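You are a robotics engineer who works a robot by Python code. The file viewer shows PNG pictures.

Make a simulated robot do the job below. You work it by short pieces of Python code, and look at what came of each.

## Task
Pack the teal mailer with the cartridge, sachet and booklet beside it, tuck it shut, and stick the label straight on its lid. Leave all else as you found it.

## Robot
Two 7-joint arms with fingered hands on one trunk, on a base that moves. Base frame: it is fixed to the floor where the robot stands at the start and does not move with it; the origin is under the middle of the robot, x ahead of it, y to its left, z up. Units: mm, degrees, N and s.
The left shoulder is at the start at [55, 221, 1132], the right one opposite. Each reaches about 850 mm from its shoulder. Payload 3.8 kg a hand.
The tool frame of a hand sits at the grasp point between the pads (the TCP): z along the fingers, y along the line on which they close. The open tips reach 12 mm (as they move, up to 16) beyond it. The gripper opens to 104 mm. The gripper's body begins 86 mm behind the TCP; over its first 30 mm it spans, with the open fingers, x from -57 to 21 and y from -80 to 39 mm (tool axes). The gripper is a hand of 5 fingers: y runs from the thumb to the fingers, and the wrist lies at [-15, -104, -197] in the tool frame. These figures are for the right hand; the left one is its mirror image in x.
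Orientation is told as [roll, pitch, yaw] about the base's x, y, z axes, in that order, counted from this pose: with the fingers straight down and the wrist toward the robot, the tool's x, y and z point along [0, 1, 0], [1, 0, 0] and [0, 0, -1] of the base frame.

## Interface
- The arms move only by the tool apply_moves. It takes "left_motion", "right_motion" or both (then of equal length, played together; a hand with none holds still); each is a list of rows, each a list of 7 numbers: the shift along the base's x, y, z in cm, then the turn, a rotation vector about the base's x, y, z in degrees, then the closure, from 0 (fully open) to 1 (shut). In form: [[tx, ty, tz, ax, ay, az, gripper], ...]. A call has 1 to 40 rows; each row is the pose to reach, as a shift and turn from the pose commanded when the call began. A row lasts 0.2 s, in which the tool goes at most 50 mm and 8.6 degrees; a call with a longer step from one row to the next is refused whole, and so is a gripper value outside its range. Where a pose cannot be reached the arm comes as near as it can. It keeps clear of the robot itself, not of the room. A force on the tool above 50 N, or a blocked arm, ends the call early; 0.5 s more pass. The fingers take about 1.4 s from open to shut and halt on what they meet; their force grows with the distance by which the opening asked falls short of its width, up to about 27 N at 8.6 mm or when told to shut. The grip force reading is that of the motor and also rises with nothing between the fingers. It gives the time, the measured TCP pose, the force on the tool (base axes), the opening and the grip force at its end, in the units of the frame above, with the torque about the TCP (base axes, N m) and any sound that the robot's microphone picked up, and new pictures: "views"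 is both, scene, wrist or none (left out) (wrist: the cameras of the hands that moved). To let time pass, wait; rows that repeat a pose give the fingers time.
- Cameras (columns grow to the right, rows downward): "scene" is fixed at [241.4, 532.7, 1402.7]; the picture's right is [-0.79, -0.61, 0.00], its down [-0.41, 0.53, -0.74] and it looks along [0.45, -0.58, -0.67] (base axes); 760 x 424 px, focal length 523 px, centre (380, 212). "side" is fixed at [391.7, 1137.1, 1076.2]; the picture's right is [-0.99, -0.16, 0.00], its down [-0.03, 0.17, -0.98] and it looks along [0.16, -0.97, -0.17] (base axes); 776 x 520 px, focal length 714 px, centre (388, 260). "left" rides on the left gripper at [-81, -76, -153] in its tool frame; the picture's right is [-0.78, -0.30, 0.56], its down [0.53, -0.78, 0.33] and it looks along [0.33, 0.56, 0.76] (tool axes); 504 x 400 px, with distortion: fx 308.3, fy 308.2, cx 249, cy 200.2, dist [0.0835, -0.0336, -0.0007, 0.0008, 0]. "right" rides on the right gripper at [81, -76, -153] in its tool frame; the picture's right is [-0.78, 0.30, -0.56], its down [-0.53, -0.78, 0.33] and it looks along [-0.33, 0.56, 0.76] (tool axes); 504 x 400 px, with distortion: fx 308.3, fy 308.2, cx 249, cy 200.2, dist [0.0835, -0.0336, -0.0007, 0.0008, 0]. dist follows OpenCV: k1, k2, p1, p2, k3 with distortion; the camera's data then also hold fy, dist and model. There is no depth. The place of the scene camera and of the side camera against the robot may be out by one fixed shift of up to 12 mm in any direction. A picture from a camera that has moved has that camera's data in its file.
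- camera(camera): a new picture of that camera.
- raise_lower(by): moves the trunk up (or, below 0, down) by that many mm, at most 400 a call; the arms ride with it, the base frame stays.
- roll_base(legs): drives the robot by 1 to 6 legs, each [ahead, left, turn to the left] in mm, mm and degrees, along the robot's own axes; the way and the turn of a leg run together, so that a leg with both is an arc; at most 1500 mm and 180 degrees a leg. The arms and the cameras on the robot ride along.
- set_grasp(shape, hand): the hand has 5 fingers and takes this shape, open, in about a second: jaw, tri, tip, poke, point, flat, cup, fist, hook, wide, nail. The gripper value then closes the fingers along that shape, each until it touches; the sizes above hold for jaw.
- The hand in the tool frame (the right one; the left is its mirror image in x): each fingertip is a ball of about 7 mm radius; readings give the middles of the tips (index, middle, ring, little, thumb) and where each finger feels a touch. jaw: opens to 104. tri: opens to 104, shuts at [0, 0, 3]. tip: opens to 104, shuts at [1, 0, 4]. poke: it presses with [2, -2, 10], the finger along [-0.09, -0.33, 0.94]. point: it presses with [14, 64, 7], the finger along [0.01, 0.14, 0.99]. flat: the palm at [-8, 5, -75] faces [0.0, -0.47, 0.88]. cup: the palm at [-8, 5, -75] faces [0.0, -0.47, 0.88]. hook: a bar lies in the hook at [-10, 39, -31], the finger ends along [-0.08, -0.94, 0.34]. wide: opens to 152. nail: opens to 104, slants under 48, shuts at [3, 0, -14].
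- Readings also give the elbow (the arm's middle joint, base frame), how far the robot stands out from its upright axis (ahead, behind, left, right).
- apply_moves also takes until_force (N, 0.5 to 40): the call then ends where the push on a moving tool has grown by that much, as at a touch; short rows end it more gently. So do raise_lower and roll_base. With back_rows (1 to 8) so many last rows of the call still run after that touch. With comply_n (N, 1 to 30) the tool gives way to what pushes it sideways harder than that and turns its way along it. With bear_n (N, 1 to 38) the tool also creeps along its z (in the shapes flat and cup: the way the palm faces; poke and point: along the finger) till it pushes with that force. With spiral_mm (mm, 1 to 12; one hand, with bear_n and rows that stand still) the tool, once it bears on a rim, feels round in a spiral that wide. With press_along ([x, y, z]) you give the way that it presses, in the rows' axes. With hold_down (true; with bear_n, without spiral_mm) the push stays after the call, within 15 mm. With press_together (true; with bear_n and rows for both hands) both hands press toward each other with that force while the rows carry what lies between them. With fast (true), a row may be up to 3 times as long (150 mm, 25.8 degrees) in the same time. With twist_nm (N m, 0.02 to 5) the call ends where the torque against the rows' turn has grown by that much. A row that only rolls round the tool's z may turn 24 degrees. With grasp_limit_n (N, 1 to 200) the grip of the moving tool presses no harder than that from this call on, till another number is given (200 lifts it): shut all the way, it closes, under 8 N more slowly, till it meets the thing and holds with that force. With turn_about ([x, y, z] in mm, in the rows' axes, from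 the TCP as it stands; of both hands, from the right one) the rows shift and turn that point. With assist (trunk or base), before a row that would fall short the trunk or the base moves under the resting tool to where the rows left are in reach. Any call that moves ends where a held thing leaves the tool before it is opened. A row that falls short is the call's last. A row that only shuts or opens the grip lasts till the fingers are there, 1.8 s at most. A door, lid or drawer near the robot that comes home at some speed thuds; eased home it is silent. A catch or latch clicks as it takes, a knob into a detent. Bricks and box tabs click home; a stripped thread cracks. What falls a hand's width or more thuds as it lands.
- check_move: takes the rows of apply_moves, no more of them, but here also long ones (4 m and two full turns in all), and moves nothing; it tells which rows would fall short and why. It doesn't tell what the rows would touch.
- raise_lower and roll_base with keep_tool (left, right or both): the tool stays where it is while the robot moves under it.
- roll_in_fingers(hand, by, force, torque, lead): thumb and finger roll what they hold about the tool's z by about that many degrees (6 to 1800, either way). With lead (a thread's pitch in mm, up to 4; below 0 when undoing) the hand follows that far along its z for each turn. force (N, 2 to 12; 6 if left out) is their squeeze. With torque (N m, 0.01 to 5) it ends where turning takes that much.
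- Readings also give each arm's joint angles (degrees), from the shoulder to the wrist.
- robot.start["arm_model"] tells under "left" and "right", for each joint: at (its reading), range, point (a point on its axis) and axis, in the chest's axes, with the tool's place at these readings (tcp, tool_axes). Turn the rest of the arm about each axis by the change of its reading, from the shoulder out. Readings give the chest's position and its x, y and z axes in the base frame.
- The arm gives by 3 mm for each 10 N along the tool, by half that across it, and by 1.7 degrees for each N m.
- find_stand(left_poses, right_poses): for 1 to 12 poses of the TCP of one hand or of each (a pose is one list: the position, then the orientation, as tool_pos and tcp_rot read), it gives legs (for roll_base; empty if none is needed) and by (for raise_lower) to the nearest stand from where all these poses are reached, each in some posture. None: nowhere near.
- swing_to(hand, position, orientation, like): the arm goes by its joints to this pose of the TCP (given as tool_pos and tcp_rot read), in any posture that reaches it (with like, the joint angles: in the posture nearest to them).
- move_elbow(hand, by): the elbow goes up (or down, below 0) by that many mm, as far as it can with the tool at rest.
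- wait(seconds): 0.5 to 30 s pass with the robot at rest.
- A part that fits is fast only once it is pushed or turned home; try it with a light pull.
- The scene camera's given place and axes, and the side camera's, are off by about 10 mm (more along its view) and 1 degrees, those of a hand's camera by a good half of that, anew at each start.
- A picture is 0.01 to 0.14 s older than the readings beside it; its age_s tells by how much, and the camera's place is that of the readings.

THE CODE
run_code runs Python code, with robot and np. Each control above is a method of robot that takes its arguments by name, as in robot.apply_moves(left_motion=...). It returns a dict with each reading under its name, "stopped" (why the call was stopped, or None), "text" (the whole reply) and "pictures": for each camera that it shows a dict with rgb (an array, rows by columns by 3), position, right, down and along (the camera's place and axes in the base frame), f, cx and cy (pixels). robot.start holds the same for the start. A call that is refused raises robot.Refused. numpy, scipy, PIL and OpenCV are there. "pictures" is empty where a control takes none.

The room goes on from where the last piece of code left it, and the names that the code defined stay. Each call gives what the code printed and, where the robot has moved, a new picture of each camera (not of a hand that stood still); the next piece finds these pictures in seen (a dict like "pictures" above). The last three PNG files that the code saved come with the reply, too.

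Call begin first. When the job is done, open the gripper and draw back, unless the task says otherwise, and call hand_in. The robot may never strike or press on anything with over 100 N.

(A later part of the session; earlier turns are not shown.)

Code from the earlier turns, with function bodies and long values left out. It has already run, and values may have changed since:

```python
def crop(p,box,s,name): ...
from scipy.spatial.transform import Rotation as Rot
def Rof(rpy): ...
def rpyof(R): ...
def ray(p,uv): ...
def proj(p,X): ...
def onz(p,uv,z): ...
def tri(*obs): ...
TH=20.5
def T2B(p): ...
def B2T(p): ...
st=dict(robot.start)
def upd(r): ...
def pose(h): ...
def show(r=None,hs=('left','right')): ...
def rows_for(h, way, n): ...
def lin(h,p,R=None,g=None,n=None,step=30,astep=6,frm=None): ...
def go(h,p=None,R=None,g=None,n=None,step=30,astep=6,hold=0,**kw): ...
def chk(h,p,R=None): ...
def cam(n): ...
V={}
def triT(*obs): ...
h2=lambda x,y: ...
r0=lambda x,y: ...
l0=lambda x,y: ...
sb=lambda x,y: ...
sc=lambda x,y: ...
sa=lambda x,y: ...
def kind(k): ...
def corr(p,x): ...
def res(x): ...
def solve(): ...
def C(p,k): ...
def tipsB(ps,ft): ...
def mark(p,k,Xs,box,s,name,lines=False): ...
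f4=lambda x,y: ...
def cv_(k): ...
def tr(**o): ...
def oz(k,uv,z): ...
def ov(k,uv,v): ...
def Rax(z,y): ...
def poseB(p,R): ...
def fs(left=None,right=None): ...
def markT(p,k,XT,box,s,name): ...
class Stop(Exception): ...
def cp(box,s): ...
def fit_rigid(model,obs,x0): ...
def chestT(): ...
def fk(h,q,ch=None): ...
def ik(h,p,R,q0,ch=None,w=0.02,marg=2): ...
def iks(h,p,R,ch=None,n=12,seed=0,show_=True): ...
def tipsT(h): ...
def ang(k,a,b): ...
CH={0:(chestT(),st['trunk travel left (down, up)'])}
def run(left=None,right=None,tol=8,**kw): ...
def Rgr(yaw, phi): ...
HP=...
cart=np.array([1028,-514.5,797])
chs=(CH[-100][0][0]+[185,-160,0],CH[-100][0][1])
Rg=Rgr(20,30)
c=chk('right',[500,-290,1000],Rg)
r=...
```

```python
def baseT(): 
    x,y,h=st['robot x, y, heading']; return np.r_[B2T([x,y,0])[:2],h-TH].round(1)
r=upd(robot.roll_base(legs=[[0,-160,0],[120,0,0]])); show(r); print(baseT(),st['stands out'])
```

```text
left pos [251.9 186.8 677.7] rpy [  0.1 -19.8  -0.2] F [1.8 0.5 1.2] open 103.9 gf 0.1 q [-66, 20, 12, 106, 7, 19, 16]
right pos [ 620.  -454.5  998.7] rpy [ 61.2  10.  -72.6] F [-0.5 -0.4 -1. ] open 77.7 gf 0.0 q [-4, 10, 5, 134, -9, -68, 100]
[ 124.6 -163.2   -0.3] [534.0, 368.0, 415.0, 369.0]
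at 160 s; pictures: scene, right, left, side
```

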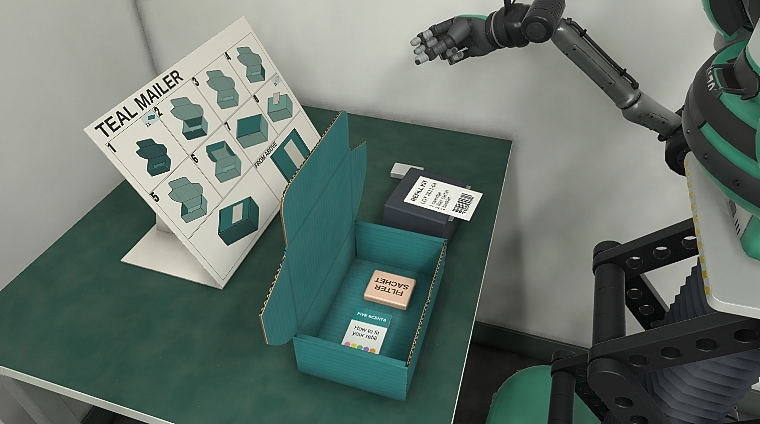

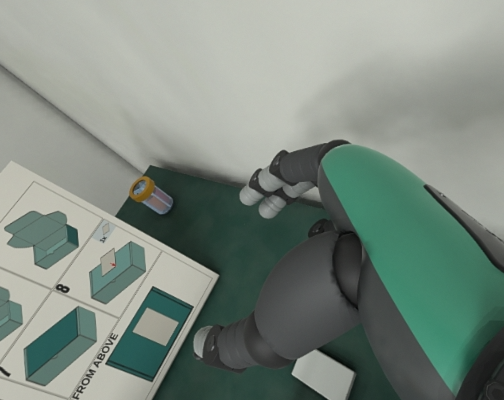

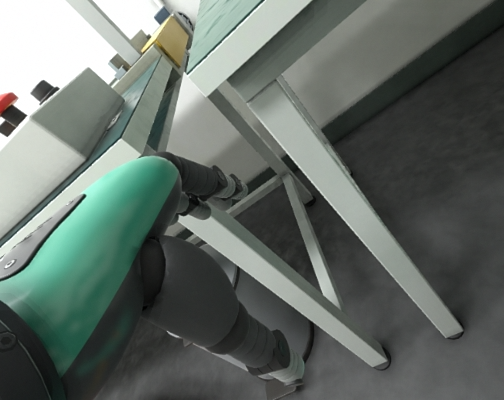

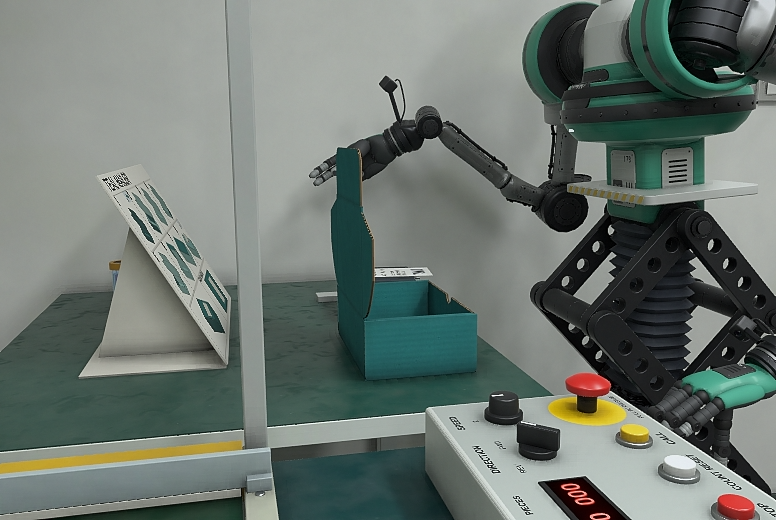

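```python
V['R20']=seen['right']
print(proj(cv_('R20'),T2B([1028,-514.8,830.5])),proj(cv_('R20'),T2B([811,-442.6,764.5])))
print('base corner',[oz('S',uv,300) for uv in [(487,420),(500,385),(540,366)]])
r=upd(robot.roll_base(legs=[[85,0,0]])); show(r); print(baseT(),st['stands out'])
r=upd(robot.raise_lower(by=-110)); show(r); print(chestT()[0],st['stands out'],B2T(st['right_elbow']))
```

```text
[[138.  184.6]] [[218.2 274.3]]
base corner [array([ 350.3, -196.9,  300. ]), array([ 336. , -291.4,  300. ]), array([ 252.4, -373. ,  300. ])]
left pos [335.9 187.7 676.9] rpy [  0.1 -19.8  -0.2] F [ 1.4 -0.4  0.4] open 103.9 gf 0.0 q [-66, 20, 12, 106, 7, 19, 16]
right pos [ 704.8 -455.   998.4] rpy [ 61.2  10.  -72.6] F [0.5 1.2 0.4] open 77.7 gf 0.1 q [-4, 10, 5, 134, -9, -68, 100]
[ 205.8 -160.4   -0.1] [534.0, 392.0, 415.0, 369.0]
left pos [335.9 187.7 567.8] rpy [  0.1 -19.8  -0.1] F [-0.2 -0.2 -0.1] open 103.9 gf 0.1 q [-64, 18, 12, 106, 7, 24, 15]
right pos [ 703.  -454.7  890.8] rpy [ 61.2  10.  -72.6] F [-0.1 -0.2  1. ] open 77.7 gf 0.0 q [-4, 14, 6, 141, -8, -70, 104]
[ 229.9 -164.3 1107.6] [533.0, 392.0, 415.0, 369.0] [ 225.1 -454.8  818.7]
at 164 s; pictures: scene, right, left, side
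```

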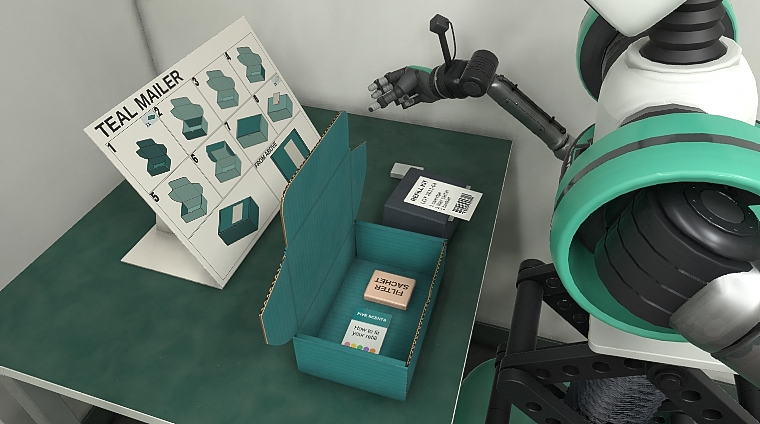

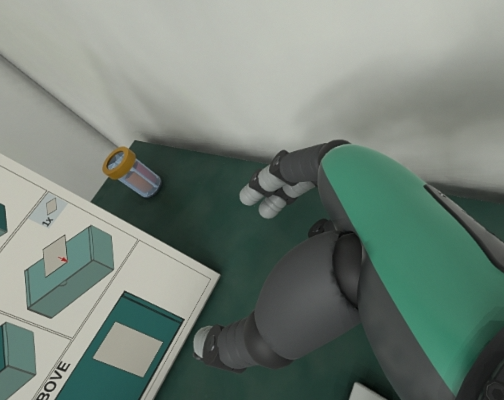

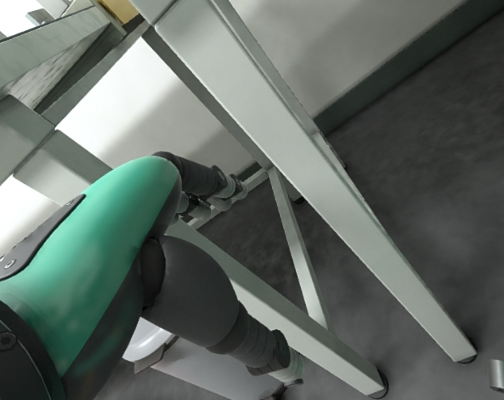

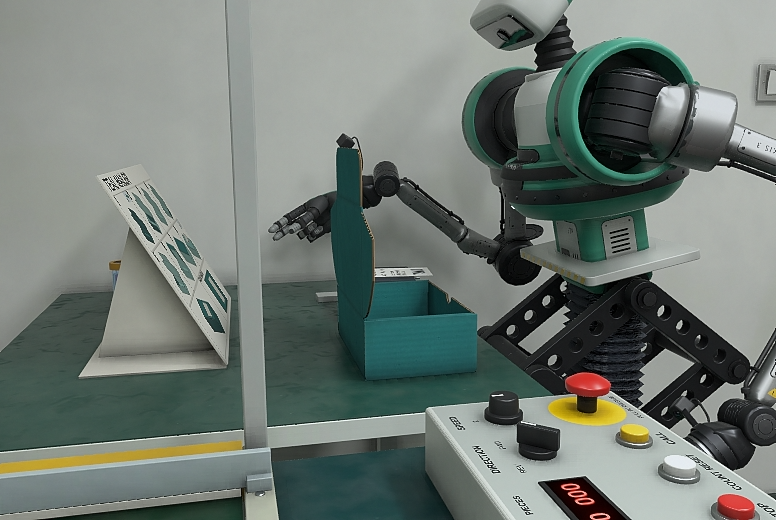

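```python
V['R21']=seen['right']
print(tr(R21=(116.5,162),R20=(140,186),R17=(359,57),R10=(486,54)),oz('R21',(116.5,162),830.5))
Rg=Rgr(22,30)
chk('right',[1033,-514,797],Rg)
go('right',[800,-512,870],Rg,step=20); print(st['stands out'],B2T(st['right_elbow']))
go('right',[920,-516,840],Rg,step=12); print(st['stands out'],B2T(st['right_elbow']))
V['R22']=cam('right'); crop(V['R22'],(0,100,320,400),3.3,'a.png')
```

```text
(array([1017.4, -511.5,  830.9]), [3.6, 2.0, 2.4, 1.5]) [1014.  -508.   830.5]
every row is in reach
right fingertips at the last pose, as now bent (base frame): [[1184.0, -150.0, 793.0], [1176.0, -153.0, 777.0], [1098.0, -154.0, 801.0], [1087.0, -158.0, 795.0], [1120.0, -82.0, 803.0]]
right pos [ 798.6 -512.5  870.2] rpy [ 61.7  10.8 -70.8] F [-0.2 -0.3  0.5] open 77.7 gf 0.0 q [12, 19, 9, 118, 4, -62, 99]
[631.0, 392.0, 415.0, 427.0] [ 302.1 -484.5  826.3]
right pos [ 923.4 -514.7  839.5] rpy [ 62.1  10.9 -70.6] F [0.  0.3 0. ] open 77.7 gf 0.1 q [34, 17, 1, 87, -1, -50, 100]
[754.0, 392.0, 415.0, 429.0] [ 406.3 -471.3  852. ]
at 168 s; pictures: scene, right, side, a.png
```

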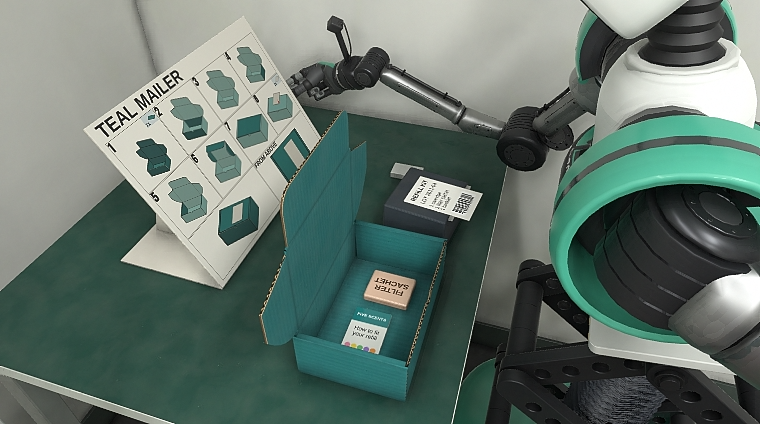

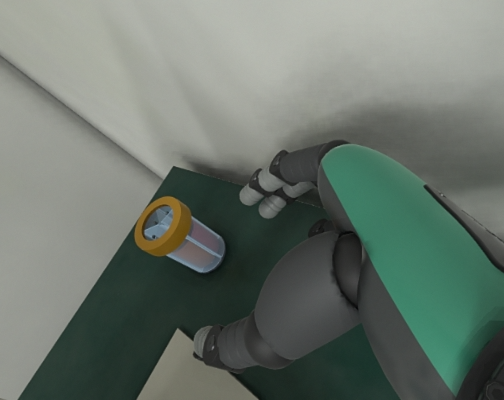

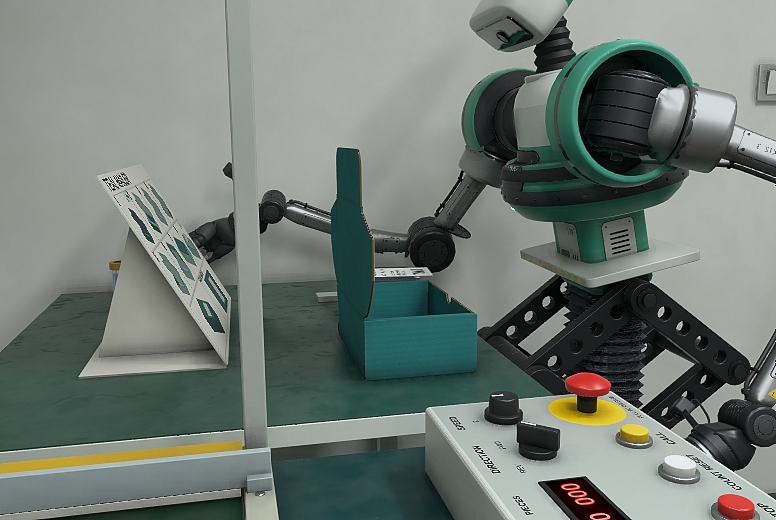

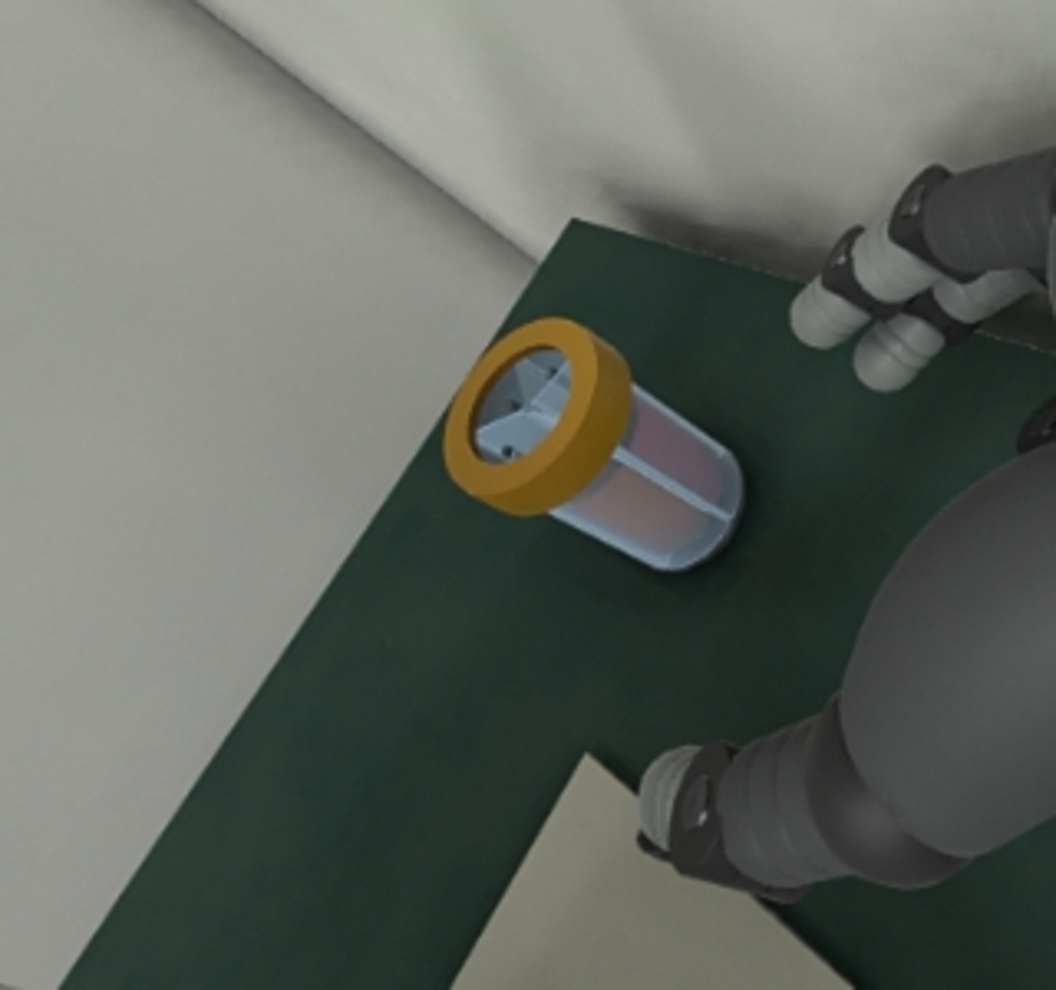

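```python
a22=cp((0,100),3.3)
print(tr(R22=a22(521,405),R21=(116.5,162)),tr(R22=a22(521,405),R17=(359,57),R10=(486,54)),oz('R22',a22(521,405),831))
print('bottom rim',[oz('R22',a22(*uv),760.5) for uv in [(742,475),(730,535),(672,570)]],'stand corner',oz('R22',a22(587,752),763),'table corner',oz('R22',a22(573,218),759.5),oz('R22',a22(1056,352),759.5))
def circ(c,r,z): return [[c[0]+r*np.cos(t),c[1]+r*np.sin(t),z] for t in np.linspace(0,6.28,16,endpoint=False)]
cc=oz('R22',a22(521,405),831)
markT(V['R22'],'right',circ(cc,25,831)+circ(cc,21,760.5),(110,170,260,300),6,'a.png')
```

```text
(array([1030.8, -510.7,  822. ]), [0.1, 0.1]) (array([1018.3, -511.7,  831.3]), [1.3, 1.9, 2.0]) [1019.1 -510.4  831. ]
bottom rim [array([1005.7, -525.6,  760.5]), array([ 998.3, -508.9,  760.5]), array([1010.7, -492.4,  760.5])] stand corner [1002.  -441.6  763. ] table corner [1150.1 -586.5  759.5] [ 933.5 -591.4  759.5]
at 168 s; pictures: a.png
```

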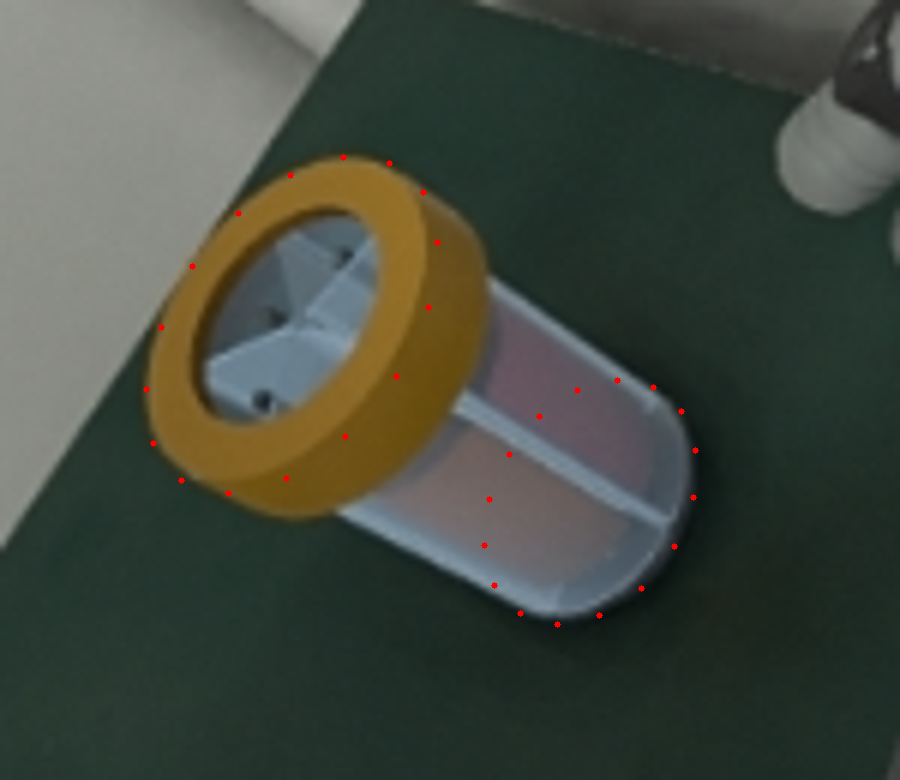

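```python
r=go('right',[965,-514,808],Rg,step=5,until_force=3); assert not r['stopped']
r=go('right',[1020,-511,797],Rg,step=4,until_force=2.5); print(st['stands out'],B2T(st['right_elbow']),tipsT('right'))
```

```text
right pos [ 962.5 -514.5  806.8] rpy [ 61.6  10.9 -70.7] F [0.2 0.2 0.2] open 77.7 gf 0.1 q [42, 14, 0, 71, -3, -42, 100]
right pos [1020.5 -511.5  797. ] rpy [ 61.7  10.9 -70.6] F [ 0.  -0.4  0.7] open 77.7 gf 0.0 q [57, 11, -2, 45, -8, -32, 101]
[852.0, 392.0, 415.0, 424.0] [ 494.5 -442.1  919.3] [[1042.9 -552.1  794.7]
 [1033.7 -552.3  779.6]
 [ 961.1 -526.1  802.5]
 [ 949.5 -526.7  796.4]
 [1006.9 -466.   804.6]]
at 174 s; pictures: scene, right, side
```

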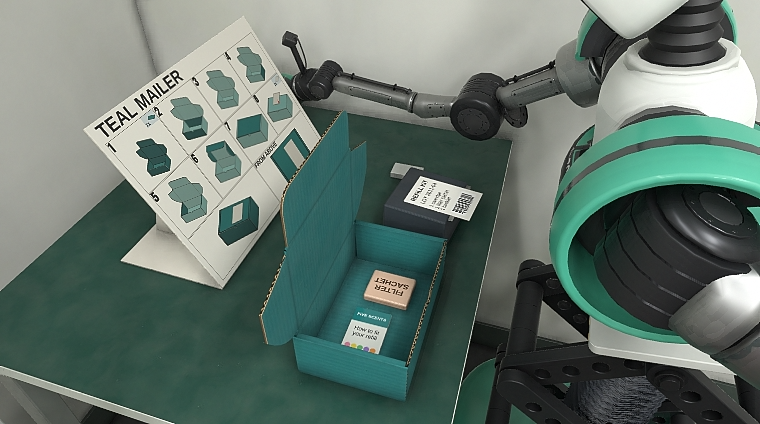

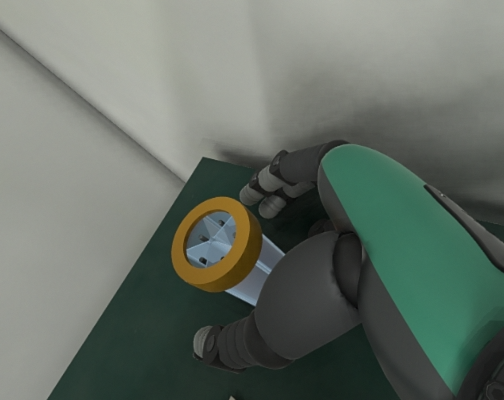

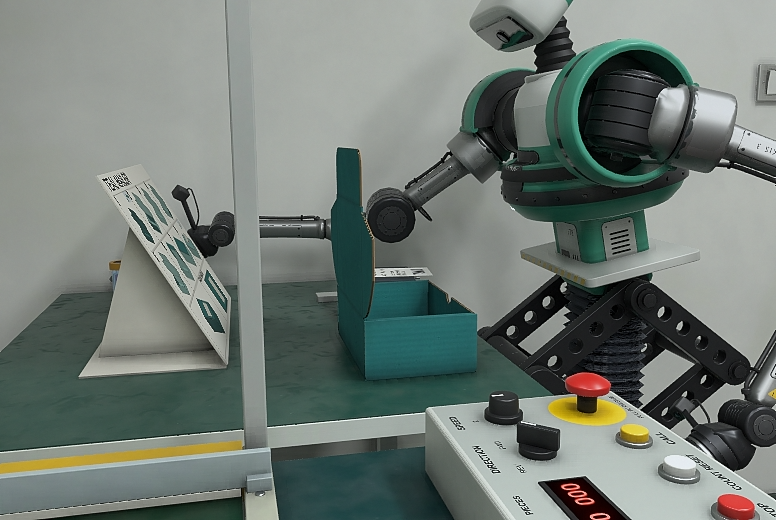

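```python
def Rgl(yaw,phi): return Rot.from_euler('z',yaw,degrees=True).as_matrix()@Rot.from_euler('y',phi,degrees=True).as_matrix()@Rax([1,0,0],[0,-1,0])
cart=np.array([1019.5,-510.7,797])
for R in (Rg,Rgl(26,27)): print({k:(cart+R@np.array(v)).round().tolist() for k,v in HP.items()})
Rg2=Rgl(26,27)
r=go('right',cart,Rg2,astep=2,until_force=2.5); print(tipsT('right'),st['stands out'])
assert not r['stopped']
r=run(right=lin('right',None,None,1.0,n=1)*3,grasp_limit_n=14); print(st['right_fingertips'])
r=go('right',pose('right')[0]+[-3,0,15],step=4)
```

```text
{'wrist': [820.0, -488.0, 895.0], 'cam': [912.0, -498.0, 952.0], 'thumbtip': [1005.0, -461.0, 805.0], 'thumbbase': [913.0, -474.0, 858.0], 'fingerback': [1034.0, -564.0, 789.0], 'pip': [1007.0, -581.0, 804.0], 'knuckle': [963.0, -579.0, 830.0], 'littlekn': [936.0, -568.0, 778.0], 'littlelow': [943.0, -524.0, 783.0]}
{'wrist': [810.0, -497.0, 873.0], 'cam': [897.0, -486.0, 939.0], 'thumbtip': [999.0, -463.0, 796.0], 'thumbbase': [904.0, -478.0, 842.0], 'fingerback': [1040.0, -563.0, 799.0], 'pip': [1014.0, -580.0, 815.0], 'knuckle': [968.0, -579.0, 836.0], 'littlekn': [945.0, -580.0, 782.0], 'littlelow': [947.0, -535.0, 780.0]}
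right pos [1018.7 -510.1  798.3] rpy [ 63.3   0.  -64. ] F [ 0.7 -0.3 -0.2] open 77.7 gf 0.1 q [54, 14, -6, 45, -7, -21, 96]
[[1045.3 -547.6  804.9]
 [1037.8 -551.2  789.3]
 [ 960.9 -530.6  800.9]
 [ 950.1 -533.6  794. ]
 [ 999.7 -465.9  796.9]] [855.0, 392.0, 414.0, 426.0]
right pos [1018.7 -509.6  798.2] rpy [ 63.3   0.  -64. ] F [-0.4  1.   0.5] open 33.4 gf 14.2 q [54, 14, -6, 45, -7, -21, 96]
right_touch [[7.4, 16.7, 1.8], [-8.6, 18.8, 2.5], None, None, [-0.1, -20.4, 0.9]]
[[9.0, 21.3, 4.3], [-9.3, 23.2, 4.7], [-24.8, -7.2, -60.0], [-35.7, -7.5, -67.6], [0.5, -24.7, 3.2]]
right pos [1015.6 -510.2  812.6] rpy [ 63.3   0.  -64. ] F [-0.   0.8 -0.1] open 32.6 gf 13.7 q [53, 15, -6, 50, -5, -24, 95]
right_touch [[7.3, 17.1, 2.6], [-9.5, 19.1, 2.9], None, None, [-0.1, -19.9, 2.2]]
at 180 s; pictures: scene, right, side
```

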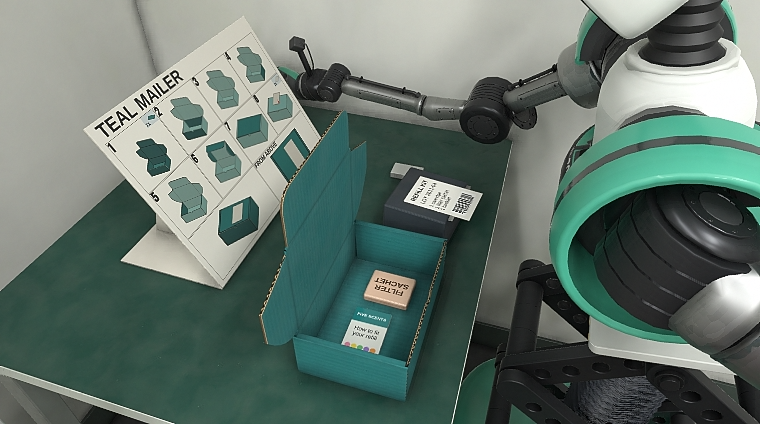

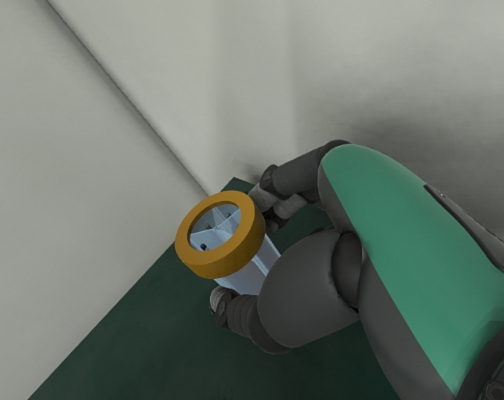

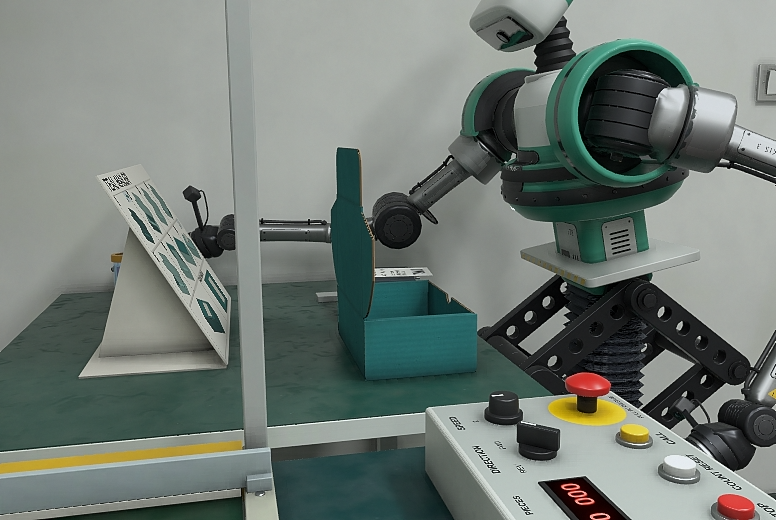

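```python
go('right',[900,-514,825],Rg2,step=10); print(st['stands out'],B2T(st['right_elbow']))
go('right',[770,-505,830],Rg2,step=10); print(st['stands out'],B2T(st['right_elbow']))
```

```text
right pos [ 901.8 -514.5  824. ] rpy [ 63.3   0.  -64. ] F [0.2 0.5 0. ] open 32.6 gf 14.0 q [26, 22, -1, 90, -1, -38, 97]
right_touch [[7.7, 17.4, 1.8], [-9.3, 19.6, 2.7], None, None, [0.6, -19.6, 1.6]]
[726.0, 392.0, 415.0, 423.0] [ 366.5 -495.8  843.5]
right pos [ 769.6 -505.3  829.7] rpy [ 63.   -0.2 -64.1] F [ 0.2 -0.2 -0.4] open 30.7 gf 13.8 q [-2, 24, 8, 120, -1, -43, 101]
right_touch [[8.3, 17.1, 2.7], [-7.3, 18.2, 2.8], None, None, [-0.4, -20.7, 2.9]]
[594.0, 392.0, 415.0, 414.0] [ 238.6 -506.   830.9]
at 186 s; pictures: scene, right, side
```

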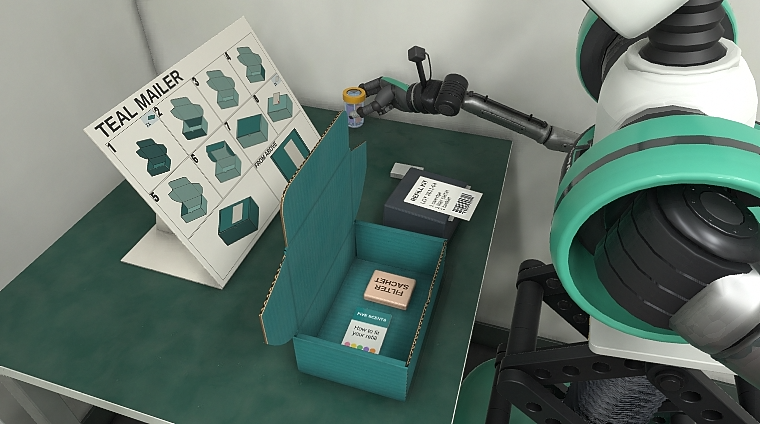

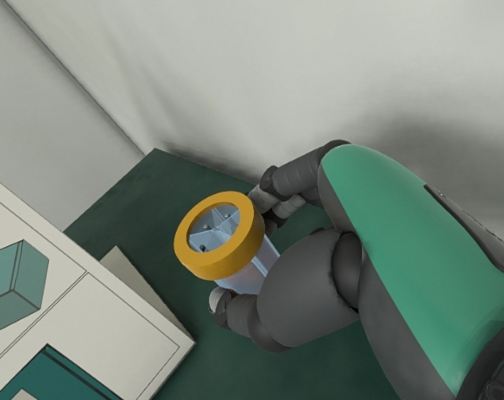

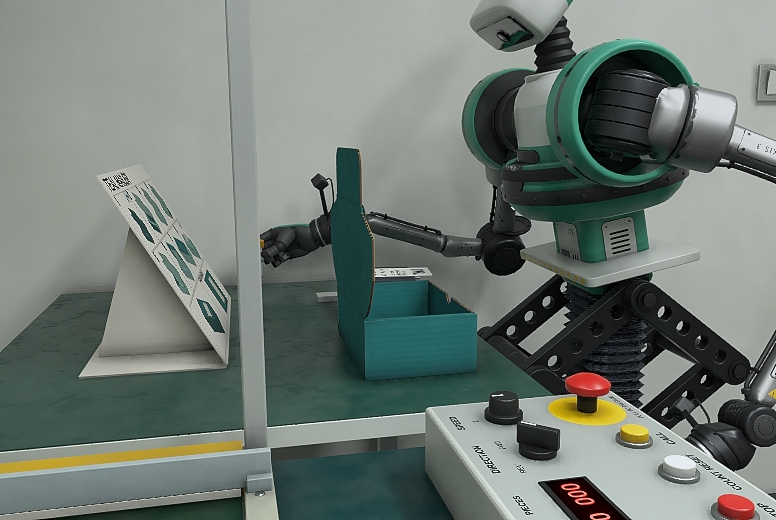

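```python
r=upd(robot.roll_base(legs=[[-205,0,0]])); show(r); print(baseT())
assert not r['stopped']
r=upd(robot.raise_lower(by=80)); show(r)
assert not r['stopped']
r=upd(robot.roll_base(legs=[[0,115,0]])); show(r); print(baseT(),chestT()[0],st['stands out'])
```

```text
left pos [128.5 189.7 567.2] rpy [  0.1 -19.8  -0.1] F [-0.2  0.6  0.3] open 103.9 gf 0.0 q [-64, 18, 13, 106, 8, 24, 15]
right pos [ 561.2 -504.4  832.5] rpy [ 62.9  -0.1 -64. ] F [-1.4 -0.2  0.2] open 30.6 gf 14.1 q [-1, 24, 8, 120, -1, -44, 101]
right_touch [[7.3, 17.1, 2.7], [-7.3, 18.3, 3.7], None, None, [0.4, -20.7, 1.9]]
[  -1.9 -163.    -0.2]
left pos [128.9 188.9 646.8] rpy [  0.1 -19.7  -0.2] F [-0.2  0.3 -0.5] open 103.9 gf 0.1 q [-66, 19, 12, 106, 7, 20, 16]
right pos [ 561.4 -503.5  908. ] rpy [ 62.7  -0.1 -63.9] F [-0.2 -0.5 -0.4] open 30.6 gf 13.6 q [4, -1, 18, 114, 6, -43, 67]
right_touch [[7.9, 16.7, 3.2], [-8.4, 17.8, 3.4], None, None, [-0.1, -20.0, 1.7]]
left pos [127.5 305.  646.8] rpy [  0.1 -19.7   0.1] F [-1.4  0.2  0. ] open 103.9 gf 0.1 q [-66, 19, 12, 106, 7, 20, 16]
right pos [ 563.7 -384.9  911.4] rpy [ 62.8  -0.2 -63.8] F [-0.5 -0.7 -0.4] open 30.6 gf 13.8 q [4, -1, 18, 114, 6, -43, 67]
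right_touch [[8.1, 16.9, 3.0], [-8.1, 18.0, 3.1], None, None, [0.4, -20.9, 1.6]]
[ -3.6 -48.4   0.1] [  -3.2  -45.9 1189.4] [594.0, 354.0, 415.0, 413.0]
at 191 s; pictures: scene, right, left, side
```

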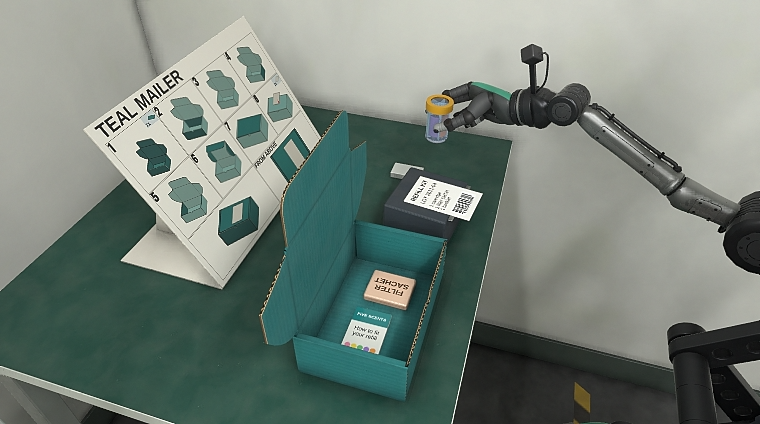

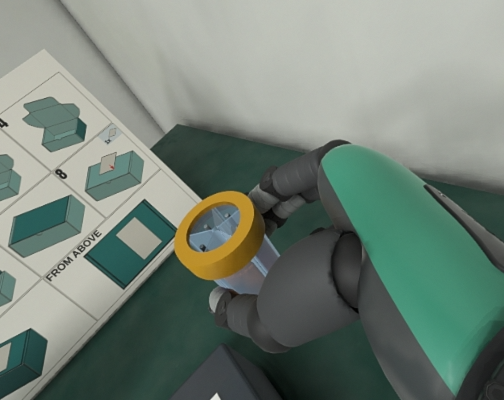

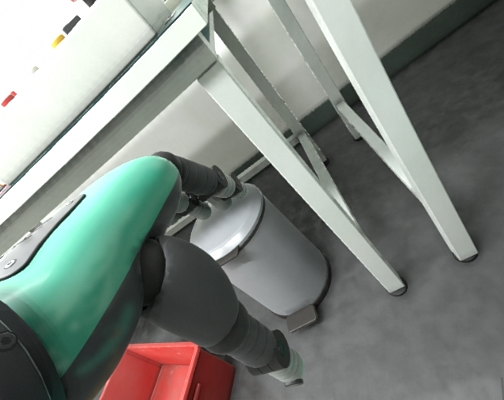

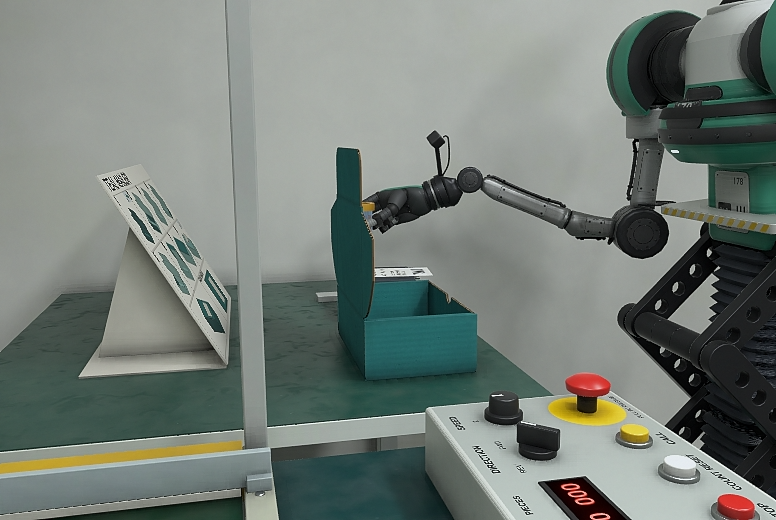

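```python
Ra=Rof([-27,0,10]); Rb=Rof([-27,0,88])
go('right',[520,-250,920],Rgl(40,35),step=12,astep=3)
c=chk('right',[530,-100,915],Ra); assert 'every row' in c['text']
go('right',[530,-100,915],Ra,step=12,astep=3)
c=chk('right',[555,-55,900],Rb); assert 'every row' in c['text']
go('right',[555,-55,900],Rb,step=12,astep=3); print(st['stands out'],B2T(st['right_elbow']))
crop(cam('scene'),(300,160,480,380),5,'a.png')
```

```text
right pos [ 519.7 -251.9  920.2] rpy [ 55.    0.1 -49.8] F [-0.6  0.4 -1. ] open 30.6 gf 13.9 q [-3, 13, -2, 127, 0, -55, 81]
right_touch [[7.3, 17.5, 2.6], [-7.9, 17.3, 2.5], None, None, [0.2, -19.4, 1.3]]
every row is in reach
right fingertips at the last pose, as now bent (base frame): [[547.0, 109.0, 907.0], [556.0, 97.0, 914.0], [524.0, 96.0, 983.0], [527.0, 89.0, 994.0], [511.0, 79.0, 911.0]]
right pos [530.5 -98.6 914.2] rpy [-26.9  -0.2  10.1] F [-0.  -0.1 -0.5] open 30.4 gf 14.2 q [47, 10, -51, 99, -4, -101, 26]
right_touch [[8.1, 15.9, 1.6], [-9.2, 17.3, 3.7], None, None, [-0.6, -20.5, 1.9]]
every row is in reach
right fingertips at the last pose, as now bent (base frame): [[527.0, 159.0, 892.0], [541.0, 167.0, 900.0], [534.0, 135.0, 969.0], [542.0, 137.0, 980.0], [549.0, 119.0, 897.0]]
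right pos [555.8 -55.1 899.8] rpy [-27.2  -0.1  87.8] F [ 0.6 -0.5 -1.5] open 30.4 gf 13.9 q [51, 26, -49, 95, 58, -62, -50]
right_touch [[7.2, 17.3, 2.6], [-8.5, 18.6, 3.8], None, None, [0.0, -20.0, 1.5]]
[589.0, 354.0, 415.0, 409.0] [ 243.9 -378.5 1006.5]
at 207 s; pictures: scene, right, side, a.png
```

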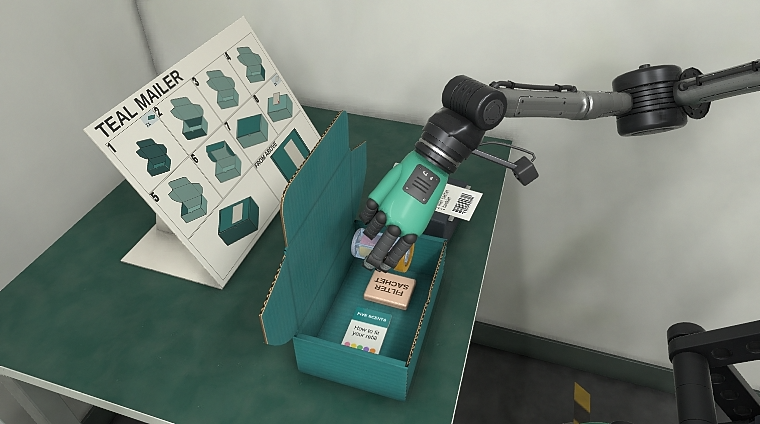

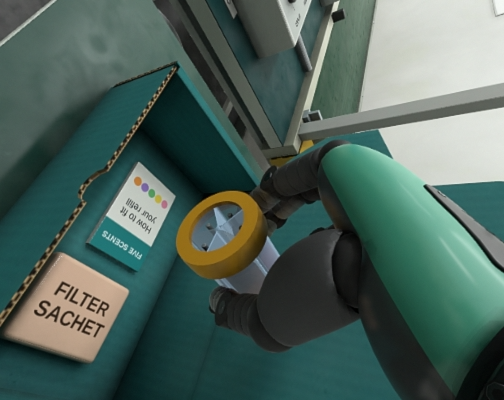

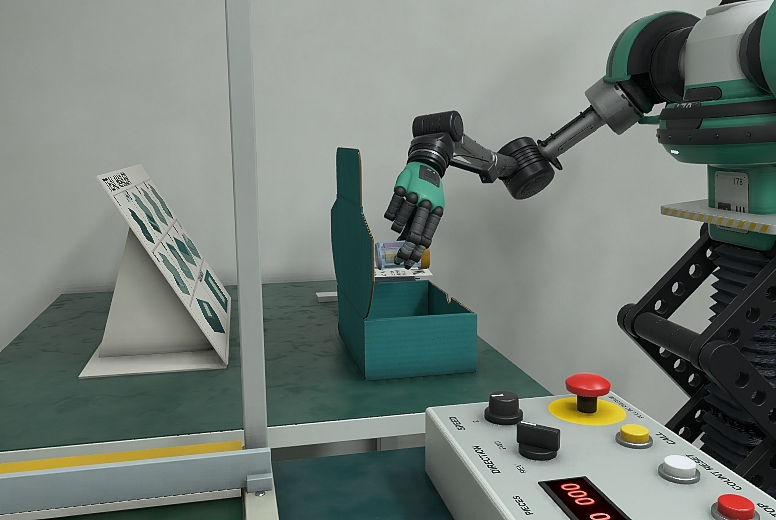

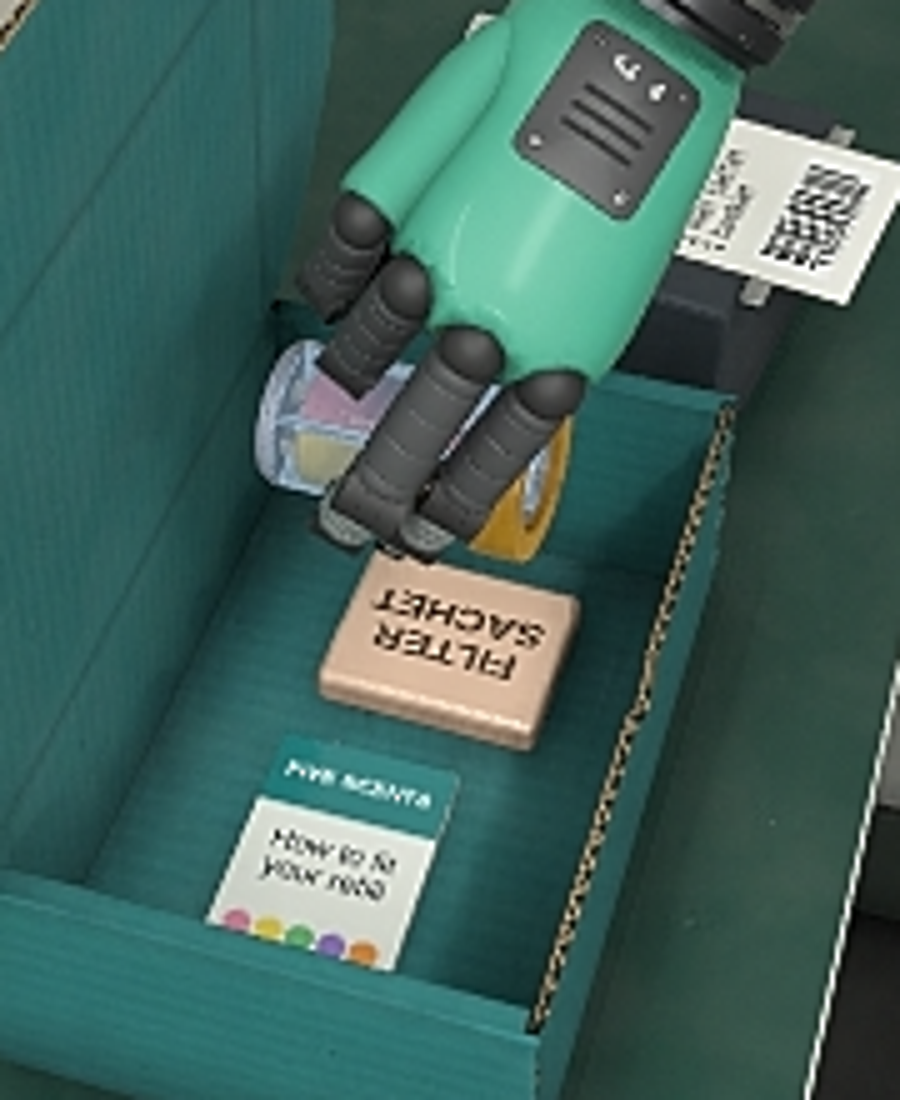

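```python
V['R23']=seen['right']
print('bk',[oz('R23',uv,768.5) for uv in [(88,241),(135,270)]],'sachet',[oz('R23',uv,776) for uv in [(61,252),(130,289),(93,362)]])
go('right',[566,-50,830],Rb,step=10)
r=go('right',[566,-50,786],Rb,step=4,until_force=1.5)
z0=pose('right')[0][2]
r=go('right',[566,-68,z0+1],Rb,step=3,until_force=3)
r=go('right',[566,-68,782],Rb,step=3,until_force=1.5)
crop(cam('scene'),(300,200,480,380),5,'a.png')
```

```text
bk [array([535.7, -56.9, 768.5]), array([587.3, -56.3, 768.5])] sachet [array([519.9, -74.8, 776. ]), array([586.4, -73.5, 776. ]), array([ 587.6, -128.9,  776. ])]
right pos [565.3 -50.7 829.7] rpy [-27.   -0.1  88.2] F [ 0.3 -0.6 -0.1] open 30.7 gf 13.7 q [48, 24, -52, 86, 57, -54, -57]
right_touch [[8.5, 17.2, 2.2], [-9.4, 18.8, 2.4], None, None, [-0.7, -20.0, 2.3]]
STOPPED: stopped in row 11 (right hand): the force on the tool changed by as much as was asked; the commanded pose now lies on the row's line, as far along as the tool got
right pos [565.9 -50.  787.8] rpy [-27.    0.   88.2] F [ 0.9 -1.   0.5] open 30.7 gf 13.8 q [45, 22, -53, 81, 57, -49, -60]
right_touch [[7.1, 17.1, 2.6], [-9.0, 19.0, 2.7], None, None, [0.1, -20.8, 2.8]]
right pos [566.4 -66.9 788.4] rpy [-27.    0.   87.7] F [ 1.  -1.1 -1.3] open 30.7 gf 13.9 q [44, 24, -52, 82, 58, -49, -61]
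right_touch [[6.9, 17.7, 2.6], [-9.2, 19.5, 2.2], None, None, [-1.2, -21.2, 1.6]]
STOPPED: stopped in row 3 (right hand): the force on the tool changed by as much as was asked; the commanded pose now lies on the row's line, as far along as the tool got
right pos [565.6 -67.1 789.1] rpy [-27.    0.1  87.7] F [-0.5  1.   0.4] open 30.7 gf 13.4 q [44, 24, -52, 82, 58, -49, -61]
right_touch [[6.6, 16.9, 3.3], [-9.1, 19.2, 3.1], None, None, [-1.1, -21.4, 3.2]]
at 215 s; pictures: scene, right, side, a.png
```

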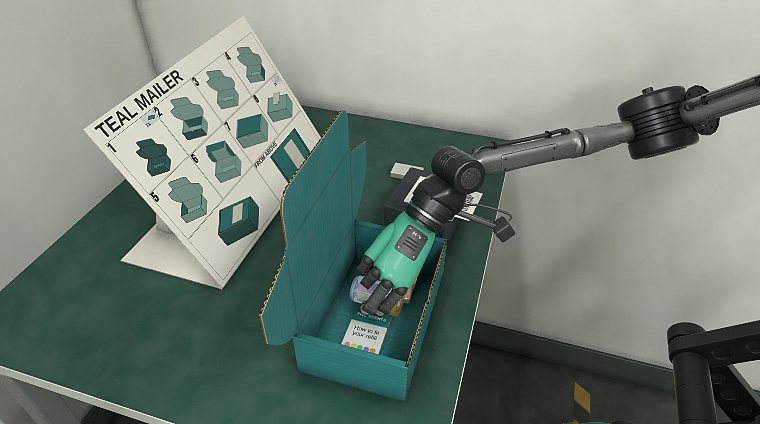

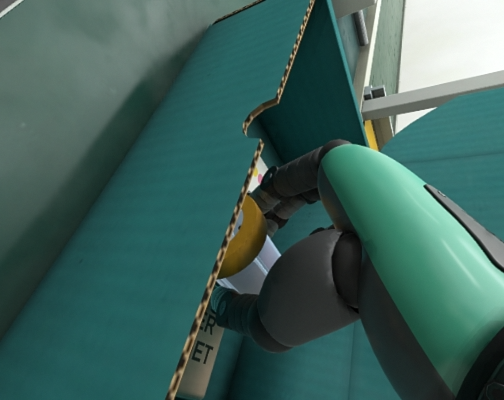

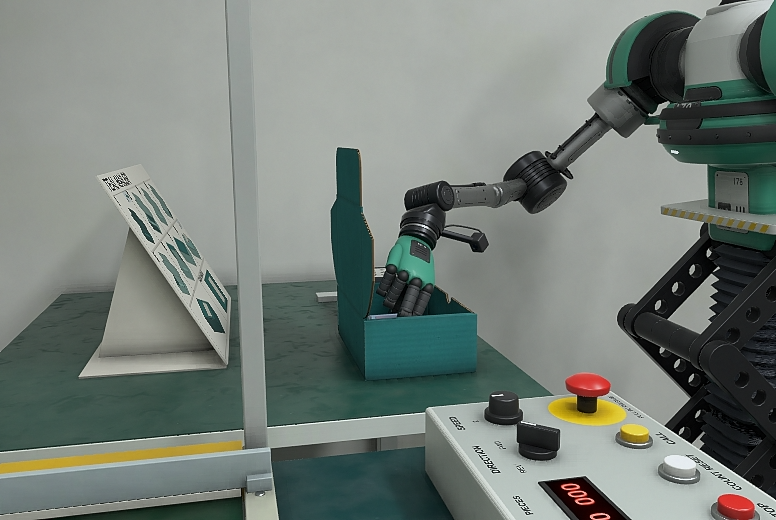

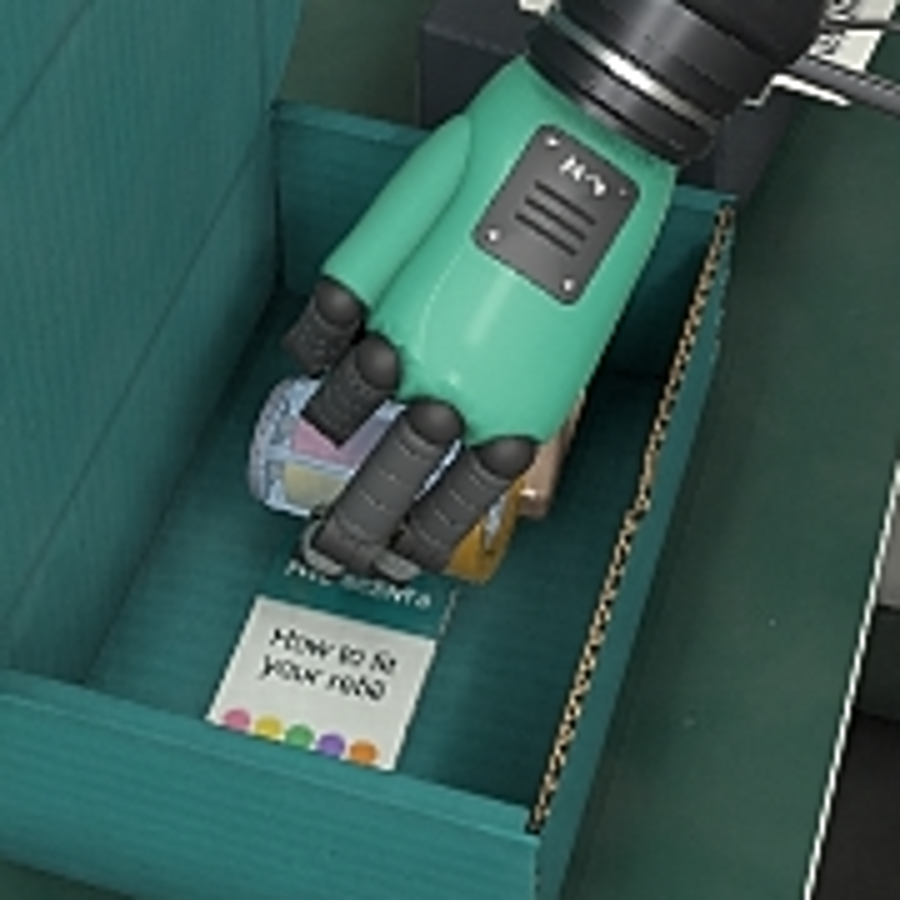

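```python
p0,Rn=pose('right')
run(right=[(p0,Rn,g) for g in (0.72,0.66,0.6,0.52,0.45,0.45)])
go('right',p0+[-10,0,60],Rb,step=8)
go('right',[520,-110,920],Rof([-10,0,50]),step=20)
go('right',[490,-150,930],Rof([0,0,25]),step=20)
crop(cam('scene'),(280,200,480,410),5,'a.png')
```

```text
right pos [565.8 -67.2 788.8] rpy [-27.    0.   87.7] F [-0.8  0.2  0.6] open 57.8 gf 0.2 q [44, 24, -52, 82, 58, -49, -62]
right pos [556.1 -67.5 847.1] rpy [-27.   0.  88.] F [ 0.1 -0.7  0.7] open 57.7 gf 0.1 q [47, 28, -50, 92, 58, -56, -55]
right pos [ 520.9 -110.4  921.9] rpy [-10.    0.1  50.2] F [ 0.6 -0.2 -0.2] open 57.7 gf 0.0 q [46, 30, -41, 107, 44, -78, -4]
right pos [ 490.5 -150.1  929.5] rpy [ 0.  -0.1 24.9] F [-0.7  0.2  0. ] open 57.7 gf 0.1 q [38, 34, -34, 118, 37, -84, 21]
at 222 s; pictures: scene, right, side, a.png
```

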